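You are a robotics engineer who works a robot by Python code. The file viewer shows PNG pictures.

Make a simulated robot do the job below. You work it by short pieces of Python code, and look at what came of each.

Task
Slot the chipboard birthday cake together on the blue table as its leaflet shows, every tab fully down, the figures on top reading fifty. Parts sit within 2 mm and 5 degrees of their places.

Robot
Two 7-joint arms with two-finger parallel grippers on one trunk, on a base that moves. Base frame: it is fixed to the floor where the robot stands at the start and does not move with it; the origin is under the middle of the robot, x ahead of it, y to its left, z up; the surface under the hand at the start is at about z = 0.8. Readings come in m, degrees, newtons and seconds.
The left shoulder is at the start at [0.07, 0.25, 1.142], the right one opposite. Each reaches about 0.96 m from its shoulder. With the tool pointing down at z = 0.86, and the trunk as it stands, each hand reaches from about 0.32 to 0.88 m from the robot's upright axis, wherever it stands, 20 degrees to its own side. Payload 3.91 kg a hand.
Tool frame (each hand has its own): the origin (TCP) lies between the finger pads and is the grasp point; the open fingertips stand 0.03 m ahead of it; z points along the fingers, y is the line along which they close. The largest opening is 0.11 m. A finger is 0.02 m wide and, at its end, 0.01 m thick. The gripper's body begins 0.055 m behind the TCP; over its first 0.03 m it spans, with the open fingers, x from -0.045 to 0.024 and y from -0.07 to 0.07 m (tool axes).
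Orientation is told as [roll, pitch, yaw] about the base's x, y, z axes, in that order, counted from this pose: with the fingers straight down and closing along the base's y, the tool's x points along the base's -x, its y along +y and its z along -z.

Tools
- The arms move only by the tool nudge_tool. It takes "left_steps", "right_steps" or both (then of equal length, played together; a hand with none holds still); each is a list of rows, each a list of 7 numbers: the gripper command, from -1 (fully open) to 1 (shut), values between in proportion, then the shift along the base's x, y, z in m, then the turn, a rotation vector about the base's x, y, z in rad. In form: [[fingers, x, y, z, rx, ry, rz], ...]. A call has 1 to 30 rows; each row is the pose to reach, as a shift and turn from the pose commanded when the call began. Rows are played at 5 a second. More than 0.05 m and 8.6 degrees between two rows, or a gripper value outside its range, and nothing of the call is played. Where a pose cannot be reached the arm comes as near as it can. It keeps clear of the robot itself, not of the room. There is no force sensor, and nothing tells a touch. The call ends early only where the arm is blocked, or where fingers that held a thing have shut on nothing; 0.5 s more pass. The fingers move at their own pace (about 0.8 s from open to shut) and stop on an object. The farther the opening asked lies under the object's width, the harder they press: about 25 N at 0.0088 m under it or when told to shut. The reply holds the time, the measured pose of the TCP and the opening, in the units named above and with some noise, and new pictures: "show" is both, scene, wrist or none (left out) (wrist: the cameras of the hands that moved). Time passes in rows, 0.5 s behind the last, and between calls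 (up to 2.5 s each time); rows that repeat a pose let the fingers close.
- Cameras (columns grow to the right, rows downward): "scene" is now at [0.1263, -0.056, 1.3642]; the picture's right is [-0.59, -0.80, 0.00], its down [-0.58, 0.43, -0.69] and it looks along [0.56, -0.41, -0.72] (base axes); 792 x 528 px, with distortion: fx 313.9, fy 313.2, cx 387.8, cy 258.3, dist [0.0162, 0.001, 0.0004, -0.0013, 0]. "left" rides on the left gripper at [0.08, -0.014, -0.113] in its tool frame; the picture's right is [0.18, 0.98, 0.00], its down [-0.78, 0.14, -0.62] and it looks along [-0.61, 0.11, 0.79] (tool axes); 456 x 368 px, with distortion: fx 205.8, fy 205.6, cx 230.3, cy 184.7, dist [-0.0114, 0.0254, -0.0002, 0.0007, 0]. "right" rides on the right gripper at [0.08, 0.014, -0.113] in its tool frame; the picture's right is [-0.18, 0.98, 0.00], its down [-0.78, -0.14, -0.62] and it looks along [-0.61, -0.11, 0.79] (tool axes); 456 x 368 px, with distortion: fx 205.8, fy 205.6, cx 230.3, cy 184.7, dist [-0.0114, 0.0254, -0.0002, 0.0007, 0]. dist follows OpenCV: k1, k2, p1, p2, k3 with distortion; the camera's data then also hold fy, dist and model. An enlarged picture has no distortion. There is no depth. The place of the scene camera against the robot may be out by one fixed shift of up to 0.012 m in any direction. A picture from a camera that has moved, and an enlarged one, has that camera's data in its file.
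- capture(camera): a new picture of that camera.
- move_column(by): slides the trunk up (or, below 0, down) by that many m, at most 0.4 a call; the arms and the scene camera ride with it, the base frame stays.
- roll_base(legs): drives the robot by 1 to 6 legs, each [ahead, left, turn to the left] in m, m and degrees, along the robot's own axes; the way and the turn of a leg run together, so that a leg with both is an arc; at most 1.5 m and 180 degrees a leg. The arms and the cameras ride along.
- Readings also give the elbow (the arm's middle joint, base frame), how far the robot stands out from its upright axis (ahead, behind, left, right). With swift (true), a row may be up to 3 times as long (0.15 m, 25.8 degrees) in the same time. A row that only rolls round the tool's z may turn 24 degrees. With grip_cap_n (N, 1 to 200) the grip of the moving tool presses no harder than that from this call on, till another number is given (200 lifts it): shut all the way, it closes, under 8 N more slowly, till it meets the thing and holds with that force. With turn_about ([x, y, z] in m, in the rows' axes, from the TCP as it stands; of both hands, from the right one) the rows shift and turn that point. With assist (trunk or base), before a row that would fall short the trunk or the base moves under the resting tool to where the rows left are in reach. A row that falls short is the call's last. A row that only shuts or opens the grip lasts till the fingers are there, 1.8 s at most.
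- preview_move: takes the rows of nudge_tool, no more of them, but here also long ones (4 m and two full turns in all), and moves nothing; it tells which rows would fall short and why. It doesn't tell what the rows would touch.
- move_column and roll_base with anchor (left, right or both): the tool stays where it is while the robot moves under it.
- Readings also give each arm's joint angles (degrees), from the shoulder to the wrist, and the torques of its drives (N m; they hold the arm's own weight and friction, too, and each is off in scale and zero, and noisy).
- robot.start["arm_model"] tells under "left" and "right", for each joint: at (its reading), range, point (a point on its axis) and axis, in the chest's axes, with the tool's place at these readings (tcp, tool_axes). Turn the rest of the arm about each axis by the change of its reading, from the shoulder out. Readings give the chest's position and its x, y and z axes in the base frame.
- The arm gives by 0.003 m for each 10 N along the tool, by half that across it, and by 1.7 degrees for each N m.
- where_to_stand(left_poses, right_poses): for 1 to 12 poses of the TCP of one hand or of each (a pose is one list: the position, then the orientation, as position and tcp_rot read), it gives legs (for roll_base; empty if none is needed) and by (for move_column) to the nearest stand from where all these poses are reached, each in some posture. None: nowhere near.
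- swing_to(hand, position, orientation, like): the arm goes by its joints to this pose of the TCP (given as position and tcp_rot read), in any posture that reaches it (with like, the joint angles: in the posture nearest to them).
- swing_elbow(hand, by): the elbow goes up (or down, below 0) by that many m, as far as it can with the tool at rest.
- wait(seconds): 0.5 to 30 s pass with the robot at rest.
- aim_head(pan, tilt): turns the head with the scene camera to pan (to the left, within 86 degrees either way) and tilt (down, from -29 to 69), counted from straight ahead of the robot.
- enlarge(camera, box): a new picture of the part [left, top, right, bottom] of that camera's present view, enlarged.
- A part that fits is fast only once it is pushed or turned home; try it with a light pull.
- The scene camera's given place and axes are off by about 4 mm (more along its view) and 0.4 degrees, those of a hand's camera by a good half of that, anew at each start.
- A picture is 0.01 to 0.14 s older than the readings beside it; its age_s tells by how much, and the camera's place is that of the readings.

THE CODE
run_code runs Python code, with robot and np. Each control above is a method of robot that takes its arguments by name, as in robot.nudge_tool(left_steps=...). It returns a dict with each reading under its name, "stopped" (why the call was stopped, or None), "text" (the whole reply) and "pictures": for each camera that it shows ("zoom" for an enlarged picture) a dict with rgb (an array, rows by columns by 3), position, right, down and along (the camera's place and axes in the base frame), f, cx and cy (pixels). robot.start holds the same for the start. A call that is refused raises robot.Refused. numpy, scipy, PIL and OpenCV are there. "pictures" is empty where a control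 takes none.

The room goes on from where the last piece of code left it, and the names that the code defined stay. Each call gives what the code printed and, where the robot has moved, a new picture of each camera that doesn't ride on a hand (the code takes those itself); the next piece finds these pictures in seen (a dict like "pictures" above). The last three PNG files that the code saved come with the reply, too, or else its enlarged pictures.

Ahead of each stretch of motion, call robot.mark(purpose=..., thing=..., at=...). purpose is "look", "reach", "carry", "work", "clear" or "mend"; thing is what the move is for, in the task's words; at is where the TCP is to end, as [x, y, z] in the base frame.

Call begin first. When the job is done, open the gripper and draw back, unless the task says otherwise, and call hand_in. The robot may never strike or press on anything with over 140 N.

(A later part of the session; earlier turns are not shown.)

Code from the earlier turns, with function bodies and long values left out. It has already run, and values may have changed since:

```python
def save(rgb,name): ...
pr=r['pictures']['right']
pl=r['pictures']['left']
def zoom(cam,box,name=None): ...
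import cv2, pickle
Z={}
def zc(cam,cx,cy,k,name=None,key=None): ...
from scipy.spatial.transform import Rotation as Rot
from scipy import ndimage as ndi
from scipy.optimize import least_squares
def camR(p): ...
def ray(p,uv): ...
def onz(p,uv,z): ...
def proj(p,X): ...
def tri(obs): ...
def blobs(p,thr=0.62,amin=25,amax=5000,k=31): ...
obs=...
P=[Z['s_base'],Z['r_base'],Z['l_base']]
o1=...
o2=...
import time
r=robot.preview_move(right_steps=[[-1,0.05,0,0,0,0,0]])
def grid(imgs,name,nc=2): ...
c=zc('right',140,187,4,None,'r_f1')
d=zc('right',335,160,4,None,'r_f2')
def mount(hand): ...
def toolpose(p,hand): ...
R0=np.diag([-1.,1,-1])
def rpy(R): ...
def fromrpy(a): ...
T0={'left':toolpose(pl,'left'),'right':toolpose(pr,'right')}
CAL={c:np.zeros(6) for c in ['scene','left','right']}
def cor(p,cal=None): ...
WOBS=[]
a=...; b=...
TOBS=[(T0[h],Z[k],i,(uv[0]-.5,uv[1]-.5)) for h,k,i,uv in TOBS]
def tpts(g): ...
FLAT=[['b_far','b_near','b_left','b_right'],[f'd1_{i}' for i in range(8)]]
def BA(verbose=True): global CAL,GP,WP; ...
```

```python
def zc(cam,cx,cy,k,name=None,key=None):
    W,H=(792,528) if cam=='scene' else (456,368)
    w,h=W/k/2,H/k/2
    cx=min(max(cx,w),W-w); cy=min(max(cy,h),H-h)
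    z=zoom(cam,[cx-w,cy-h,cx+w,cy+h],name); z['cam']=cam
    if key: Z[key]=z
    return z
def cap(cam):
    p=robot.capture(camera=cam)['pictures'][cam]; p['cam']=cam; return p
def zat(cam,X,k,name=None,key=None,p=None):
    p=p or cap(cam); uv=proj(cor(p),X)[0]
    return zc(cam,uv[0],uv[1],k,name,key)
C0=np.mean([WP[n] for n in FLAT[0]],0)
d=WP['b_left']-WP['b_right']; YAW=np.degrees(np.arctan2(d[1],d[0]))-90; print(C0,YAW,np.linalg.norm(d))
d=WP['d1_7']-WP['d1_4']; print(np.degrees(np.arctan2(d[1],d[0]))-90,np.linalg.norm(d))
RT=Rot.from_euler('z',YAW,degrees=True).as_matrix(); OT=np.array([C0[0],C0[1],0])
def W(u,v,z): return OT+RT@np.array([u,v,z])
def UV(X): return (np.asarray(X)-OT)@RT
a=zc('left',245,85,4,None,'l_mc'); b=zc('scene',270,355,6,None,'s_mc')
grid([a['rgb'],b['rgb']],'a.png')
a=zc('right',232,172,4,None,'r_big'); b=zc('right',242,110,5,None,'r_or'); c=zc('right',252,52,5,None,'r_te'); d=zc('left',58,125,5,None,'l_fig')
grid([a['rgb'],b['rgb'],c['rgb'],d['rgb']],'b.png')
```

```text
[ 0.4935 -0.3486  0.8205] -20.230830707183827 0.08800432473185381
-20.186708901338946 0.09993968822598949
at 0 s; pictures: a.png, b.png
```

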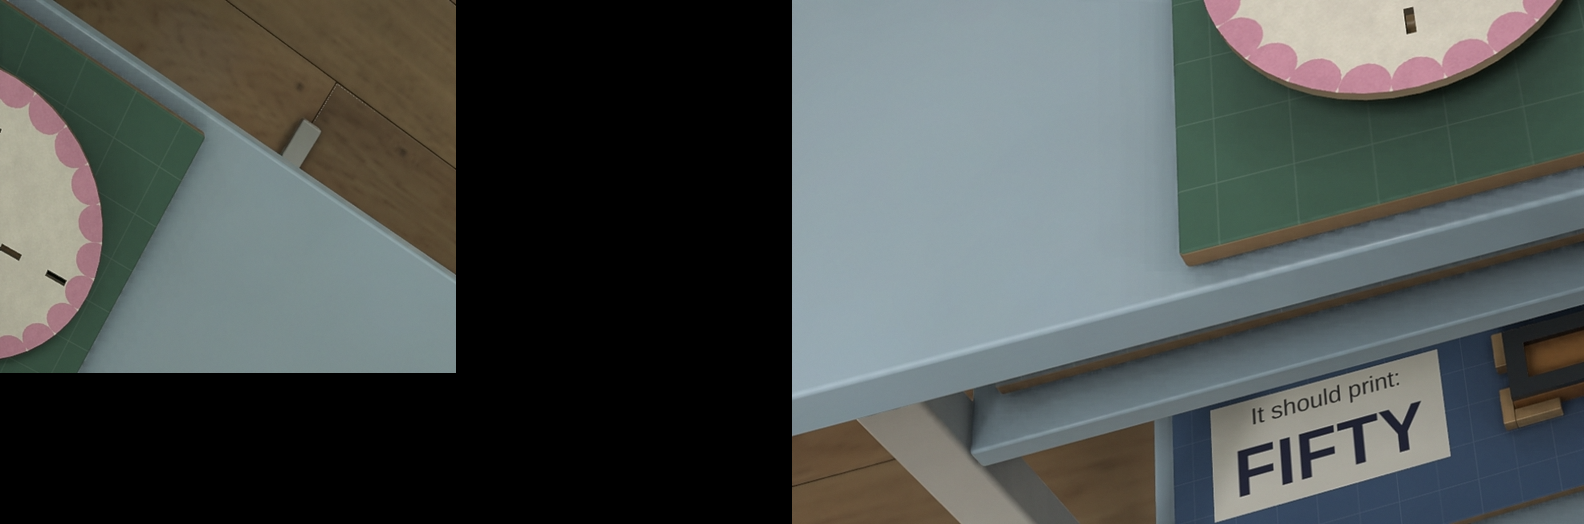

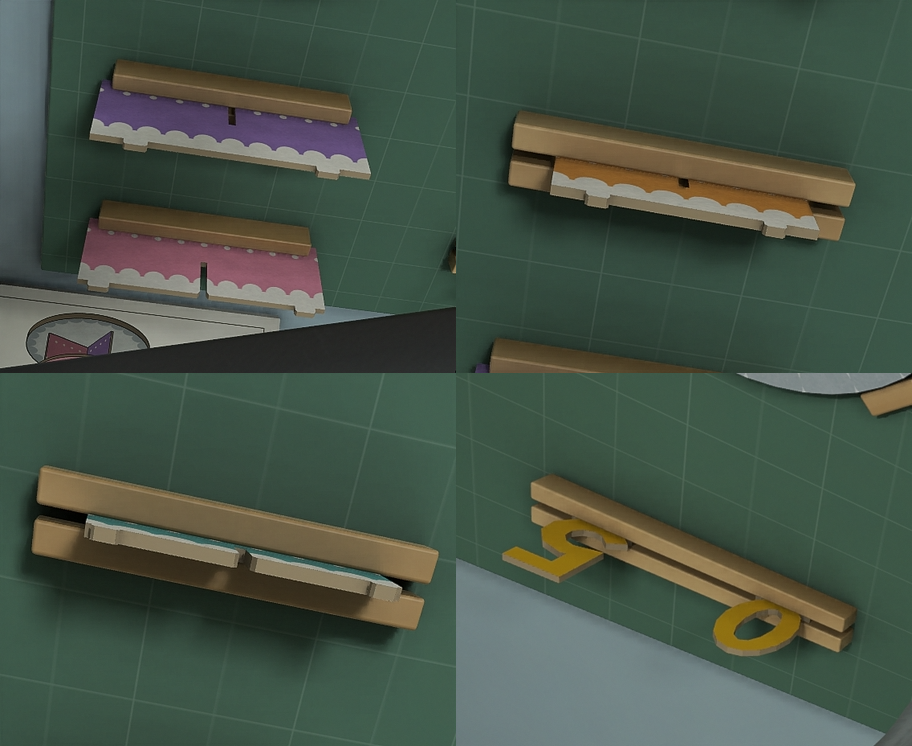

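```python
def T2(a,ua,b,ub):
    X,e=tri([(cor(Z[a]),ua),(cor(Z[b]),ub)]); return UV(X),[float(x) for x in e]
print('mat corner',T2('l_mc',(204,138),'s_mc',(1181-792,253)))
print('mat grid',T2('l_mc',(164,179),'s_mc',(1215-792,175)))
for uv in [(8,397),(400,278),(780,197)]: print('table edge',UV(onz(cor(Z['s_mc']),uv,0.801)))
print('mat bottom',UV(onz(cor(Z['s_mc']),(1187-792,267),0.801)))
print('mat right corner',UV(onz(cor(Z['s_small']),(731,416),0.809)),UV(onz(cor(Z['s_small']),(785,436),0.801)))
print('pink L',T2('s_big',(200,149),'r_big',(325,305)),'R',T2('s_big',(446,104),'r_big',(78,275)))
print('purple L',T2('s_big',(267,260),'r_big',(371,172)),'R',T2('s_big',(529,210),'r_big',(90,132)))
print('orange L',T2('s_small',(295,163),'r_or',(820-456,232)),'R',T2('s_small',(483,125),'r_or',(550-456,188)))
print('teal L',T2('s_small',(385,309),'r_te',(403,590-373)),'R',T2('s_small',(586,262),'r_te',(85,526-373)))
print('5 TL',T2('s_fig',(448,190),'l_fig',(557-456,576-373)),'TR',T2('s_fig',(491,183),'l_fig',(502-456,552-373)))
print('0 top',T2('s_fig',(314,218),'l_fig',(738-456,650-373)))
print('fig rack',T2('s_fig',(266,306),'l_fig',(857-456,612-373)))
def ortho(p,z,u0,u1,v0,v1,res=0.0002):
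    us=np.arange(u1,u0,-res); vs=np.arange(v1,v0,-res)
    V,U=np.meshgrid(vs,us); X=OT+np.stack([U,V,np.full_like(U,z)],-1).reshape(-1,3)@RT.T
    uv=proj(cor(p),X).reshape(*U.shape,2).astype(np.float32)
    return cv2.remap(p['rgb'],uv[...,0],uv[...,1],cv2.INTER_CUBIC)
D1=UV(np.mean([WP[n] for n in FLAT[1]],0)); print(D1)
a=ortho(Z['s_d1'],D1[2],D1[0]-.08,D1[0]+.08,D1[1]-.08,D1[1]+.08)
save(a,'a.png')
a=ortho(Z['s_base'],C0[2],-.1,.1,-.1,.1)
save(a,'b.png')
```

```text
mat corner (array([-0.1086,  0.2796,  0.8098]), [0.35, 0.35])
mat grid (array([-0.0823,  0.2703,  0.8078]), [2.31, 2.31])
table edge [-0.1195  0.3965  0.801 ]
table edge [-0.1132  0.2783  0.801 ]
table edge [-0.1192  0.1552  0.801 ]
mat bottom [-0.1088  0.2797  0.801 ]
mat right corner [-0.1077 -0.2807  0.809 ] [-0.1171 -0.3008  0.801 ]
pink L (array([ 0.1821, -0.1347,  0.8678]), [1.24, 1.24]) R (array([ 0.1822, -0.254 ,  0.8681]), [0.93, 0.93])
purple L (array([ 0.1029, -0.1347,  0.8681]), [0.52, 0.52]) R (array([ 0.1028, -0.2544,  0.868 ]), [0.01, 0.01])
orange L (array([ 0.0239, -0.1536,  0.8552]), [0.04, 0.04]) R (array([ 0.0246, -0.2361,  0.8535]), [0.49, 0.49])
teal L (array([-0.0559, -0.1535,  0.8548]), [0.06, 0.06]) R (array([-0.0557, -0.2358,  0.855 ]), [0.29, 0.29])
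5 TL (array([ 0.1717, -0.024 ,  0.8656]), [0.15, 0.15]) TR (array([ 0.1727, -0.0436,  0.8641]), [0.32, 0.32])
0 top (array([0.1813, 0.0341, 0.8551]), [1.15, 1.15])
fig rack (array([0.1587, 0.0634, 0.829 ]), [2.97, 2.97])
[-0.0251  0.1948  0.8462]
at 0 s; pictures: a.png, b.png
```

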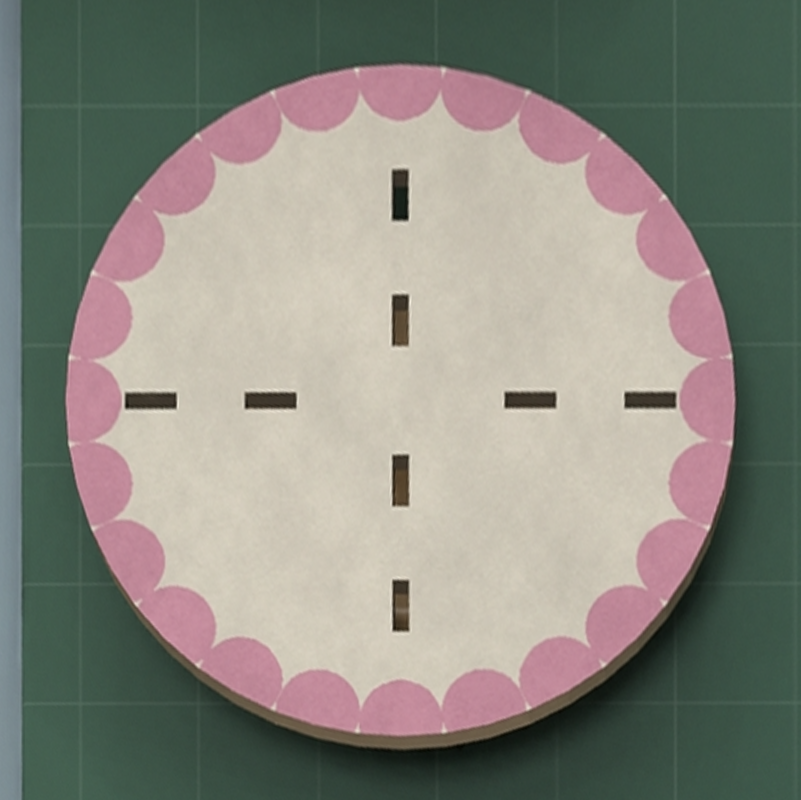

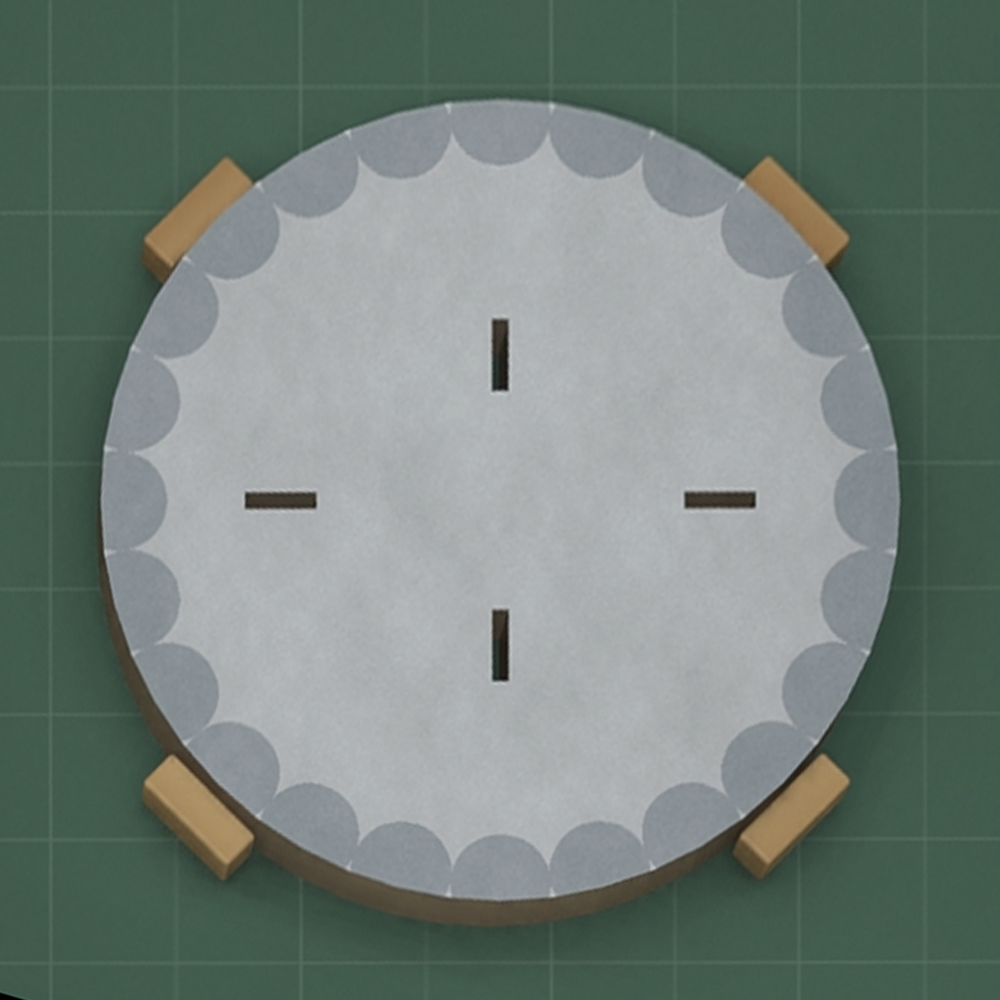

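```python
print('leaflet foot',UV(onz(cor(Z['s_big']),(152,175),0.801)),UV(onz(cor(Z['s_big']),(780,57),0.801)))
from scipy.interpolate import PchipInterpolator, CubicSpline
from scipy.spatial.transform import Slerp
CMD={h:(T0[h][0].copy(),T0[h][1].copy()) for h in T0}; GRIP={'left':-1.,'right':-1.}
def gw(w): return float(np.clip(1-2*w/0.11,-1,1))
def rows_from(hand,poses):
    R,t=CMD[hand]
    return [[float(g),*map(float,(p-t)),*map(float,Rot.from_matrix(Q@R.T).as_rotvec())] for Q,p,g in poses]
def path(hand,pts,R1=None,g1=None,step=0.04,astep=7.5,rspan=(0,1),gspan=(0,0.7),blend=0.03,start=None,nmin=2,ease=0.6):
    """rounded polyline through pts, eased; returns [(R,p,g)]"""
    Rs,ts,gs=start if start is not None else (*CMD[hand],GRIP[hand])
    R1=Rs if R1 is None else R1; g1=gs if g1 is None else g1
    P=[ts]+[np.array(p,float) for p in pts]; D=[P[0]]
    for i in range(1,len(P)-1):
        a,b,c=P[i-1],P[i],P[i+1]; la,lc=np.linalg.norm(b-a),np.linalg.norm(c-b)
        bl=blend[i-1] if hasattr(blend,'__len__') else blend
        ra,rc=min(bl,la*(0.5 if i>1 else 1)),min(bl,lc*(0.5 if i<len(P)-2 else 1))
        p0,p2=b+(a-b)/la*ra,b+(c-b)/lc*rc
        for s in np.linspace(0,1,12): D.append((1-s)**2*p0+2*s*(1-s)*b+s*s*p2)
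    D.append(P[-1]); D=np.array(D); S=np.r_[0,np.cumsum(np.linalg.norm(np.diff(D,axis=0),axis=1)+1e-9)]; S/=S[-1]
    rv=Rot.from_matrix(R1@Rs.T).as_rotvec()
    for n in range(nmin,200):
        x=np.arange(1,n+1)/n; s=x-ease*np.sin(2*np.pi*x)/(2*np.pi)
        pp=np.stack([np.interp(s,S,D[:,k]) for k in range(3)],1)
        fr=np.clip((s-rspan[0])/(rspan[1]-rspan[0]),0,1); fg=np.clip((s-gspan[0])/(gspan[1]-gspan[0]),0,1)
        if np.linalg.norm(np.diff(np.r_[[ts],pp],axis=0),axis=1).max()<=step and np.degrees(np.linalg.norm(rv))*np.diff(np.r_[0,fr]).max()<=astep: break
    return [(Rot.from_rotvec(rv*a).as_matrix()@Rs,p,gs+(g1-gs)*b) for p,a,b in zip(pp,fr,fg)]
LOG=[]
def actual(hand):
    p=cap(hand); return toolpose(p,hand)
def report(hand):
    R,t=actual(hand); Rc,tc=CMD[hand]
    print(hand,'act uvz',UV(t),'rpy',rpy(R),'| act-cmd mm(uvz)',(t-tc)@RT*1000,'deg',np.degrees(Rot.from_matrix(R@Rc.T).as_rotvec())@RT)
    return R,t
def go(hand,poses,other=None,**kw):
    args={hand+'_steps':rows_from(hand,poses)}
    oh='left' if hand=='right' else 'right'
    if other is not None: args[oh+'_steps']=rows_from(oh,other)
    r=robot.nudge_tool(**args,**kw)
    CMD[hand]=(poses[-1][0],poses[-1][1]); GRIP[hand]=poses[-1][2]
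    if other is not None: CMD[oh]=(other[-1][0],other[-1][1]); GRIP[oh]=other[-1][2]
    LOG.append(r)
    print('t',r['t'],'rows',len(poses),'stopped',r['stopped'],'width',r[hand+'_gripper_width'],'read',UV(r[hand+'_position']),r[hand+'_tcp_rot'])
    print(' joints',r[hand+'_joint angles'],'torq',r[hand+'_joint torques'],'elbow',r[hand+'_elbow'],'chest',r['chest position'])
    if r['stopped']: print(r['text'])
    report(hand)
    return r
def prev(hand,poses): print(robot.preview_move(**{hand+'_steps':rows_from(hand,poses)})['text'])
RW=fromrpy([0,0,YAW+90]); RX=fromrpy([0,0,YAW])
prev('right',[(RW,W(0.1836,-0.1945,0.92),0.5),(RW,W(0.1836,-0.1945,0.868),0.5),(RW,W(0,0,0.92),1),(RW,W(0,0,0.87),1),(RX,W(0.015,0,0.87),1),(RW,W(-0.055,-0.195,0.865),1),(RW,W(0.17,0.035,0.875),1),(RW,W(0,0.02,0.98),1)])
def sideR(az,up=1,pitch=0):
    a=np.radians(YAW+az); z=np.array([np.cos(a),np.sin(a),0]); y=np.array([0,0,1.*up]); return np.array([np.cross(y,z),y,z]).T
for up in (1,-1):
  for az in (-30,-45):
    R=sideR(az,up); print(up,az,rpy(R),'cam side',R[:,0]@RT)
    g1=W(*D1)-R[:,2]*0.078; g2=W(0,0,0.873)-R[:,2]*0.078
    prev('left',[(R,g1-R[:,2]*0.05+[0,0,0.05],0.5),(R,g1,0.5),(R,g1+[0,0,0.05],1),(R,g2+[0,0,0.02],1),(R,g2,1)])
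```

```text
leaflet foot [ 0.2544 -0.1406  0.801 ] [ 0.2556 -0.4947  0.801 ]
every row is in reach
1 -30 [  90.        0.     -140.2308] cam side [0.5   0.866 0.   ]
left hand would fall short: row 1, 2, 3, 4, 5 (row 1: the arm would meet the robot's body; short by 0.067 m and 41.0 degrees; another posture of the arm reaches the last pose; with assist the robot looks for a place from which the rows are in reach)
1 -45 [  90.        0.     -155.2308] cam side [0.7071 0.7071 0.    ]
left hand would fall short: row 1, 2, 3, 4, 5 (row 1: joint 5 at its end (1 is at the shoulder); short by 0.095 m and 62.0 degrees; another posture of the arm reaches the last pose; with assist the robot looks for a place from which the rows are in reach)
-1 -30 [-90.       0.      39.7692] cam side [-0.5   -0.866  0.   ]
left hand would fall short: row 4, 5 (row 4: the arm would meet the robot's body; short by 0.106 m and 0.0 degrees; another posture of the arm reaches the last pose; with assist the robot looks for a place from which the rows are in reach)
-1 -45 [-90.       0.      24.7692] cam side [-0.7071 -0.7071  0.    ]
every row is in reach
at 0 s; pictures: scene
```

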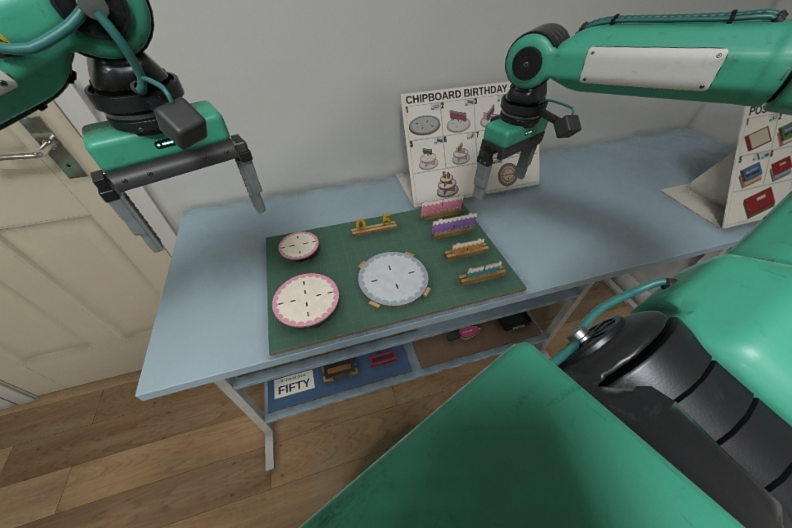

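```python
ps=cap('scene'); o,d=ray(cor(ps),(400,94)); o=UV(o); d=d@RT; print('leaflet top',o+d*(-0.1406-o[1])/d[1])
robot.mark(purpose='reach',thing='pink wall',at=list(map(float,W(0.1836,-0.1945,0.870))))
pp=path('right',[W(0.1836,-0.1945,0.96),W(0.1836,-0.1945,0.912)],R1=RW,g1=gw(0.026),rspan=(0,0.9),blend=0.05)
print(len(pp))
r=go('right',pp)
p=cap('right'); save(p['rgb'],'a.png')
```

```text
leaflet top [ 0.407  -0.1406  1.064 ]
17
t 4.5 rows 17 stopped None width 0.0259 read [ 0.1833 -0.1939  0.9133] [-0.1, 0.1, 69.8]
 joints [-54.2, 120.6, 27.5, 77.6, 115.4, -65.4, -66.9] torq [12.07, 10.78, 9.28, -3.6, 0.0, -0.02, -0.12] elbow [0.2514, -0.5902, 1.2503] chest [0.0031, -0.0017, 1.1418]
right act uvz [ 0.1819 -0.1939  0.913 ] rpy [-0.0783  0.0655 69.8481] | act-cmd mm(uvz) [-1.6853  0.6285  1.0284] deg [-0.0654 -0.0784  0.079 ]
at 4 s; pictures: scene, a.png
```

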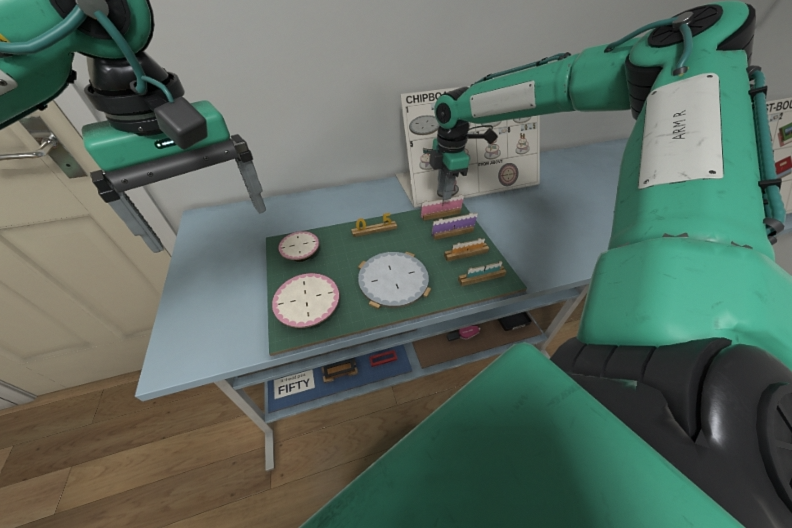

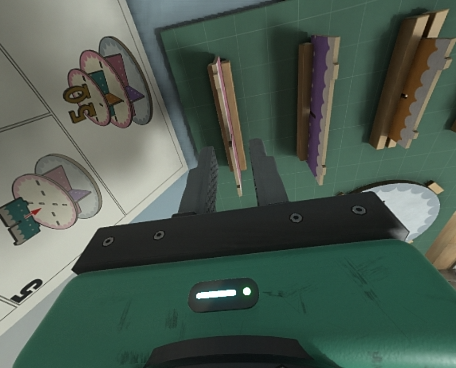

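```python
z=zc('scene',505,155,6,'a.png','s_leaf2')
a=zc('right',228,125,2.4,None,'r_pk1'); b=zc('right',105,85,3,None,'r_leaf')
c=zc('right',55,195,3,None); d=zc('right',318,108,2.2,None,'r_pu1')
grid([a['rgb'],np.rot90(b['rgb'],-1),np.rot90(c['rgb'],-1),d['rgb']],'b.png')
z=zc('scene',445,195,6,'c.png','s_pk1')
print(z['position'],z['along'],z['right']); print(cap('left')['position'])
print(blobs(zc('scene',394,279,6)))
```

```text
[ 0.1273 -0.0559  1.3641] [ 0.5551 -0.4101 -0.7237] [-0.5936 -0.8047  0.0007]
[ 0.4135 -0.0819  1.2576]
[(np.float64(785.83), np.float64(74.24), 42), (np.float64(727.27), np.float64(108.99), 270), (np.float64(452.83), np.float64(104.36), 70), (np.float64(515.13), np.float64(126.89), 46), (np.float64(226.7), np.float64(154.43), 54), (np.float64(370.1), np.float64(193.71), 227), (np.float64(192.02), np.float64(203.73), 133), (np.float64(499.58), np.float64(223.12), 232), (np.float64(280.36), np.float64(272.79), 250), (np.float64(579.98), np.float64(332.36), 450), (np.float64(413.83), np.float64(304.8), 266), (np.float64(16.8), np.float64(341.94), 217), (np.float64(279.38), np.float64(398.0), 645), (np.float64(693.39), np.float64(517.91), 274)]
at 4 s; pictures: a.png, b.png, c.png
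```

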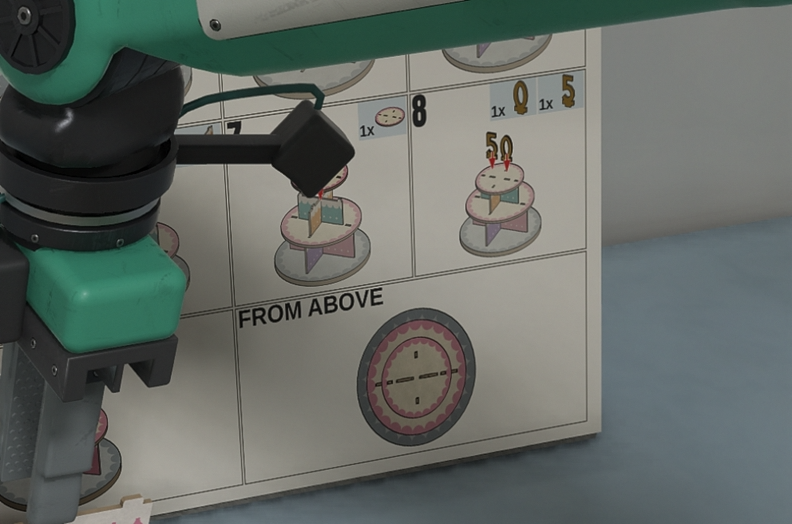

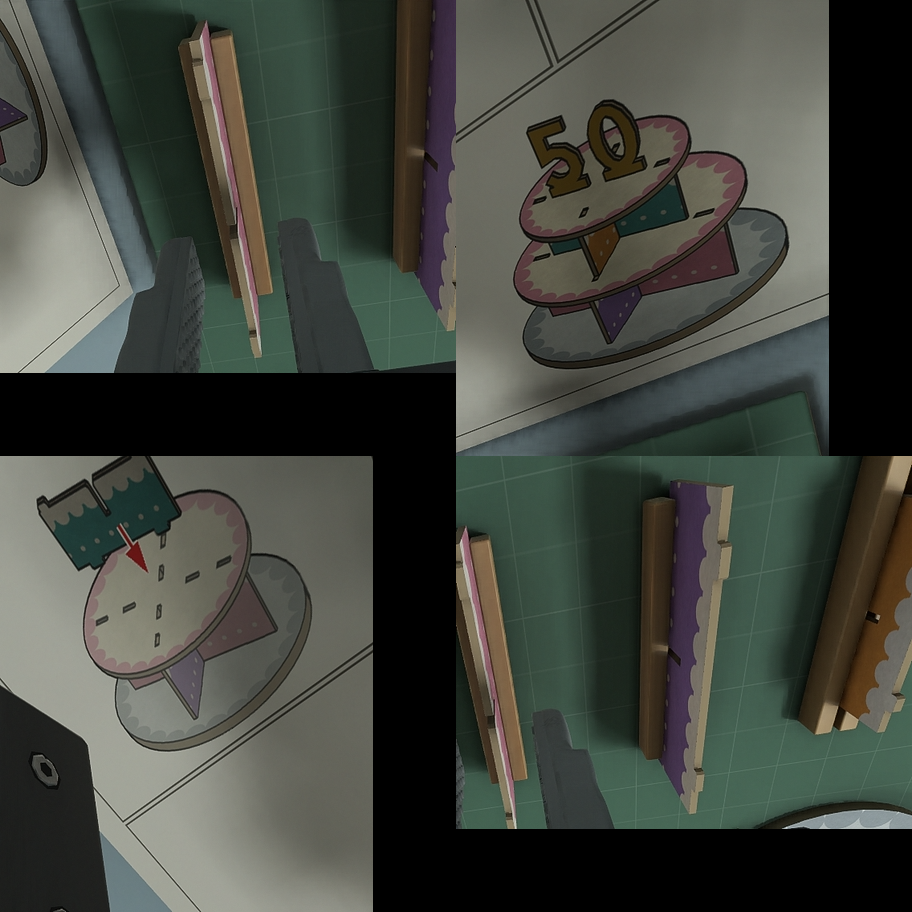

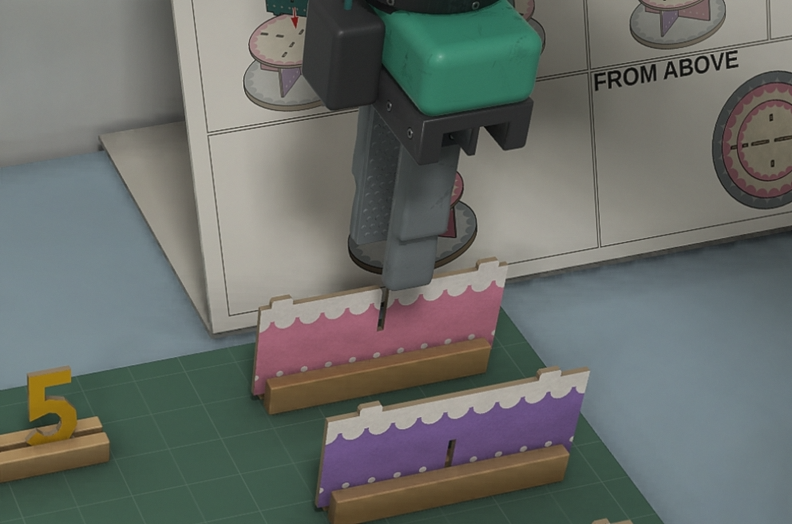

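```python
z=zc('scene',394,279,6)
for n in FLAT[0]: print(n,proj(cor(z),WP[n]),proj(cor(Z['s_base']),WP[n]))
print(r['robot x, y, heading'],r['chest axes'],r['head pan, tilt'])
def overlay(p,polys,sc=2,col=(0,255,0)):
    im=cv2.resize(p['rgb'],None,fx=sc,fy=sc,interpolation=cv2.INTER_CUBIC); q=cor(p)
    for X in polys:
        uv=(proj(q,np.array(X))+0.5)*sc-0.5
        if len(uv)==1: cv2.circle(im,tuple(np.round(uv[0]*16).astype(int)),32,col,1,cv2.LINE_AA,4)
        else: cv2.polylines(im,[np.round(uv*16).astype(np.int32)],False,col,1,cv2.LINE_AA,4)
    return im
top=[W(0.1821,-0.1345,0.868),W(0.1851,-0.1345,0.868),W(0.1851,-0.2545,0.868),W(0.1821,-0.2545,0.868),W(0.1821,-0.1345,0.868)]
a=zc('right',218,82,6,None,'r_pk2'); b=zc('right',236,172,6,None,'r_pk3')
grid([overlay(a,[top]),overlay(b,[top])],'a.png')
```

```text
b_far [[369.9698 193.5695]] [[368.8911 193.3868]]
b_near [[413.6737 304.5698]] [[412.5014 304.2198]]
b_left [[280.3728 272.3796]] [[279.3253 272.1143]]
b_right [[499.7321 222.8388]] [[498.5377 222.5756]]
[0.0004, -0.0004, 0.1] [[1.0, 0.0, -0.0039], [0.0, 1.0, 0.002], [0.0039, -0.002, 1.0]] [-36.4, 46.1]
at 4 s; pictures: a.png
```

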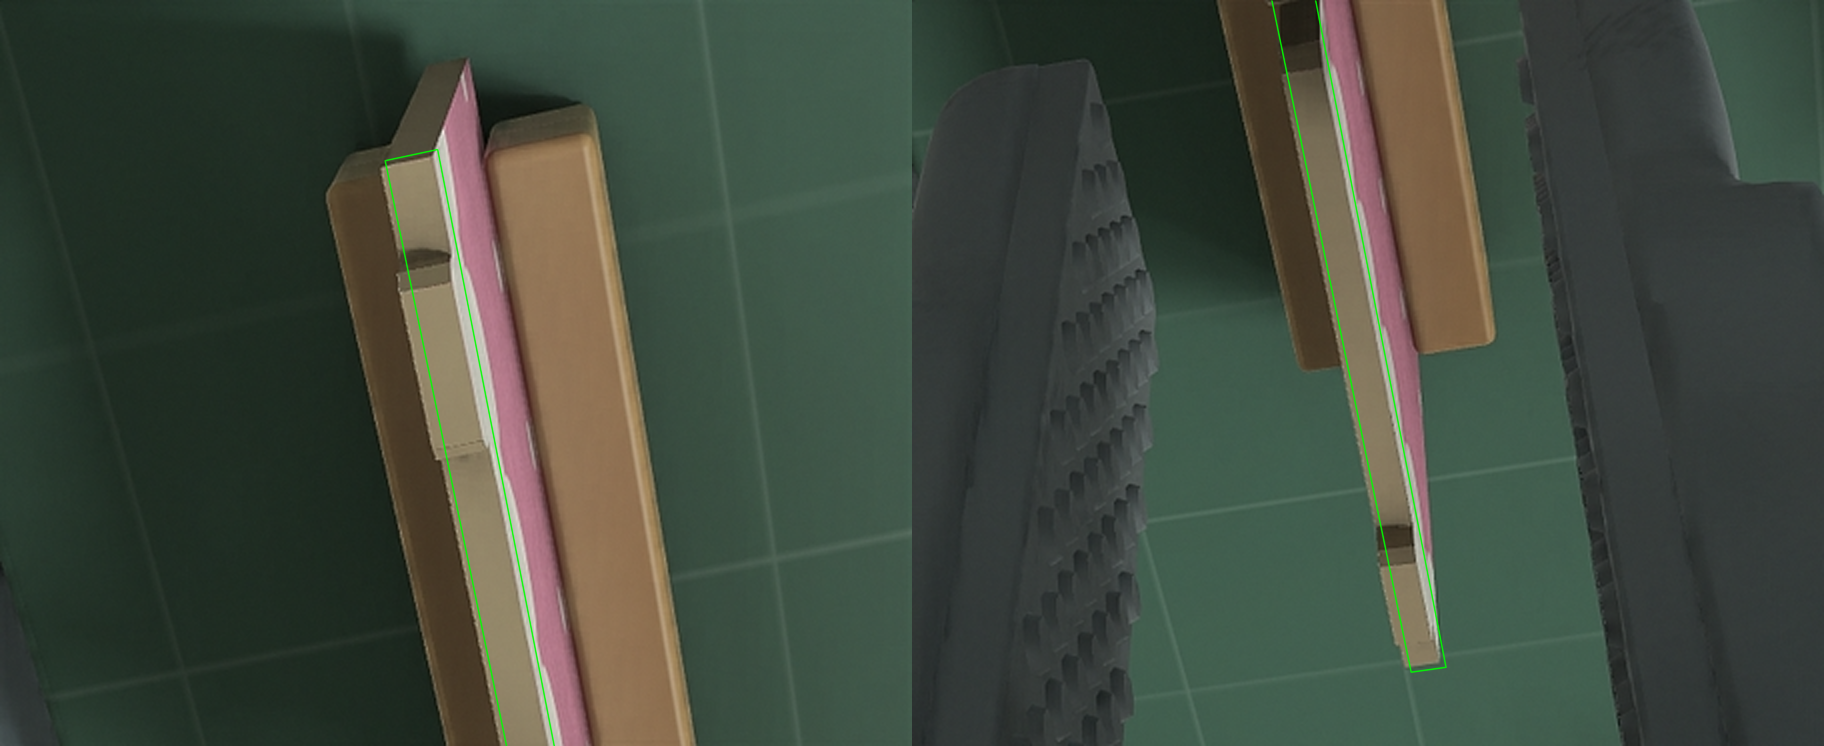

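```python
def err(hand):
    R,t=actual(hand); Rc,tc=CMD[hand]; return R@Rc.T,t-tc
ER,ET=err('right')
pp=path('right',[W(0.184,-0.1945,0.870)-ET],step=0.02)
pp+=[(pp[-1][0],pp[-1][1],1.0)]
r=go('right',pp)
z=zc('scene',445,195,6,'a.png'); a=zc('right',228,105,2.4,'b.png')
```

```text
t 6.2 rows 5 stopped None width 0.0024 read [ 0.1852 -0.196   0.8689] [0.0, 0.1, 69.7]
 joints [-60.2, 121.3, 28.3, 75.9, 116.1, -61.0, -67.6] torq [12.88, 8.95, 8.36, -3.42, -0.03, -0.05, -0.02] elbow [0.2665, -0.5863, 1.2346] chest [0.0033, -0.0017, 1.1418]
right act uvz [ 0.1831 -0.1956  0.8697] rpy [-0.0274  0.1605 69.7954] | act-cmd mm(uvz) [-2.5775 -0.5194  0.7116] deg [-0.1605 -0.0274  0.0263]
at 6 s; pictures: scene, a.png, b.png
```

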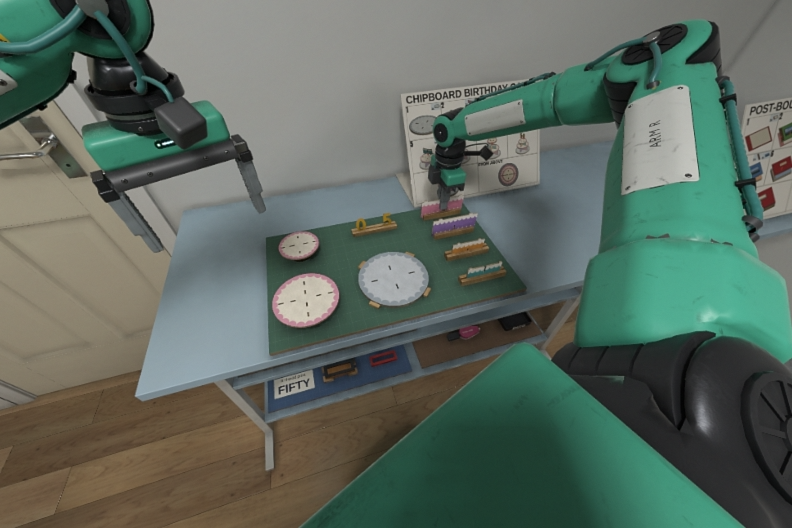

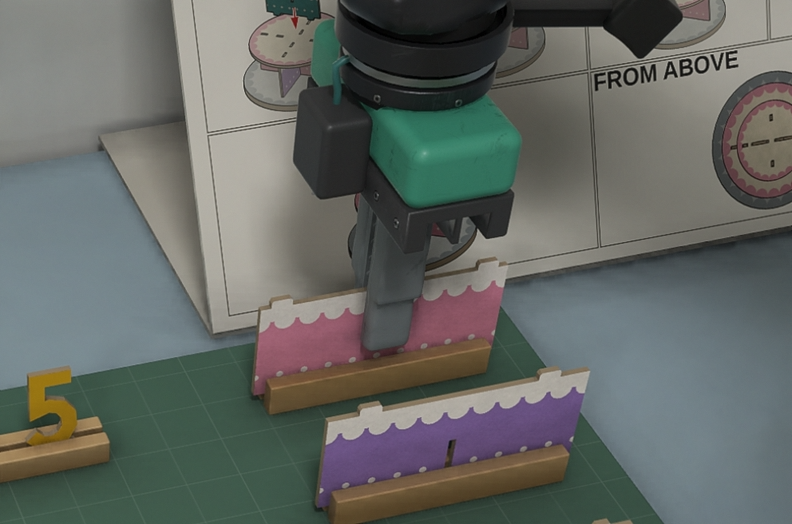

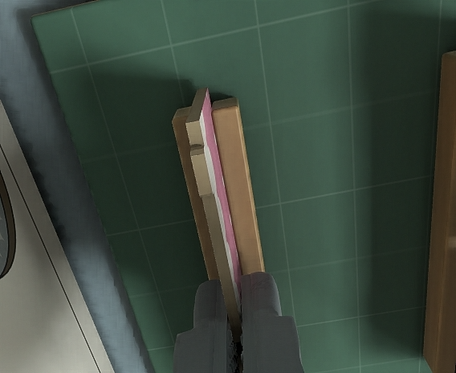

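```python
robot.mark(purpose='carry',thing='pink wall',at=list(map(float,W(0,-0.001,0.872))))
c=UV(CMD['right'][1])
pp=path('right',[W(c[0],c[1],0.955),W(0.0005,-0.001,0.945),W(0.0005,-0.001,0.886)],blend=[0.045,0.04],ease=0.75)
prev('right',pp)
r=go('right',pp)
z=zat('scene',W(0,0,0.84),6,'a.png','s_h'); a=zat('right',W(0,-0.02,0.825),2.4,None,'r_h'); b=zat('left',W(0,0,0.84),4,None,'l_h')
grid([a['rgb'],b['rgb']],'b.png')
```

```text
every row is in reach
t 10.0 rows 17 stopped None width 0.0024 read [-0.0011  0.0009  0.8855] [0.1, 0.1, 69.7]
 joints [-48.4, 129.3, 24.6, 117.6, 101.2, -52.7, -21.5] torq [11.28, 7.91, 8.36, -1.65, -0.05, 0.07, -0.05] elbow [0.2759, -0.5559, 1.3033] chest [0.0047, -0.0013, 1.141]
right act uvz [-0.0022 -0.0019  0.8871] rpy [-0.0035  0.127  69.7879] | act-cmd mm(uvz) [-2.7323 -0.9141  1.1238] deg [-0.127  -0.0035  0.0187]
at 10 s; pictures: scene, a.png, b.png
```

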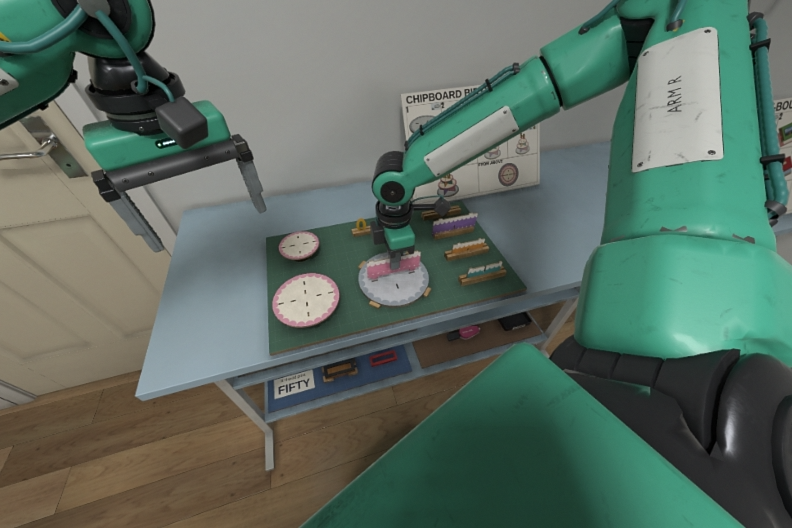

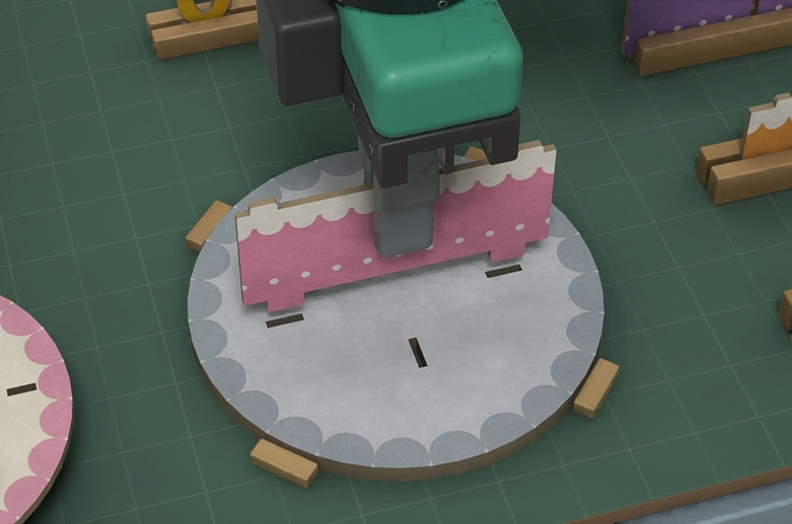

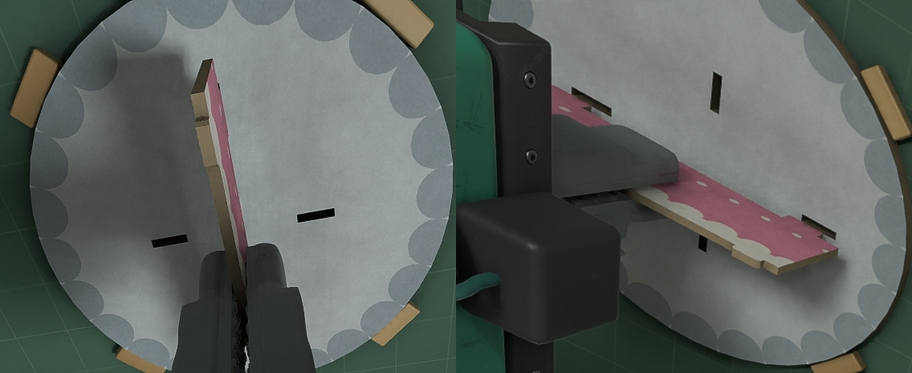

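```python
def rect(p,O,ex,ey,x0,x1,y0,y1,res=0.0001):
    xs=np.arange(x0,x1,res); ys=np.arange(y1,y0,-res)
    Xg,Yg=np.meshgrid(xs,ys); X=O+Xg.reshape(-1,1)*ex+Yg.reshape(-1,1)*ey
    uv=proj(cor(p),X).reshape(*Xg.shape,2).astype(np.float32)
    return cv2.remap(p['rgb'],uv[...,0],uv[...,1],cv2.INTER_CUBIC)
EU,EV,EZ=RT.T
a=rect(Z['s_h'],W(-0.0037,-0.0008,0.8355),-EV,EZ,-0.07,0.07,-0.015,0.06); save(a,'a.png')
a=zat('right',W(0,-0.04,0.835),6,None,'r_h2'); b=zat('right',W(-0.01,0.0,0.8205),4,None,'r_h3'); c=zat('left',W(0,0.03,0.835),6,None,'l_h2')
grid([overlay(a,[]),overlay(c,[])],'b.png')
# rim profile of the base
p=Z['r_h']; q=cor(p); g=p['rgb'][...,2].astype(float); out=[]
for an in np.arange(0,360,1.0):
    rr=np.arange(0.078,0.082,0.00002); X=C0+np.outer(rr,EU*np.cos(np.radians(an))+EV*np.sin(np.radians(an)))
    uv=proj(q,X); v=ndi.map_coordinates(g,[uv[:,1],uv[:,0]],order=1); d=ndi.gaussian_filter1d(v,12,order=1); out.append(rr[np.argmin(d)])
out=np.array(out)*1000; print(np.round(out[np.r_[330:360,0:30]],2)); print(np.round(out[150:210],2))
```

```text
[79.   78.96 78.9  78.9  78.88 78.86 78.92 78.86 78.74 78.68 78.66 78.6  78.64 78.7  78.68 78.6  78.52 78.52 78.5  78.48 78.48 78.54 78.46 78.42 78.38 78.36
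 78.34 78.34 78.36 78.42 78.34 78.34 78.28 78.32 78.3  78.28 78.32 78.3  78.3  78.26 78.26 78.24 78.26 78.24 78.32 78.26 78.3  78.24 78.22 78.26 78.24 78.26
 78.24 78.24 78.24 78.2  78.14 78.2  78.22 78.26]
[79.98 80.08 80.04 80.06 80.04 80.02 80.12 80.18 80.22 80.38 80.24 80.26 80.28 80.3  80.3  80.46 80.5  80.5  80.44 80.44 80.48 80.56 80.62 80.72 80.74 80.74
 80.66 80.66 80.74 80.8  80.84 81.   80.92 80.92 80.88 80.9  80.92 81.02 81.12 81.14 81.02 81.06 81.02 81.1  81.14 81.2  81.26 81.2  81.2  81.22 81.22 81.26
 81.28 81.4  81.38 81.3  81.26 81.3  81.36 81.38]
at 10 s; pictures: a.png, b.png
```

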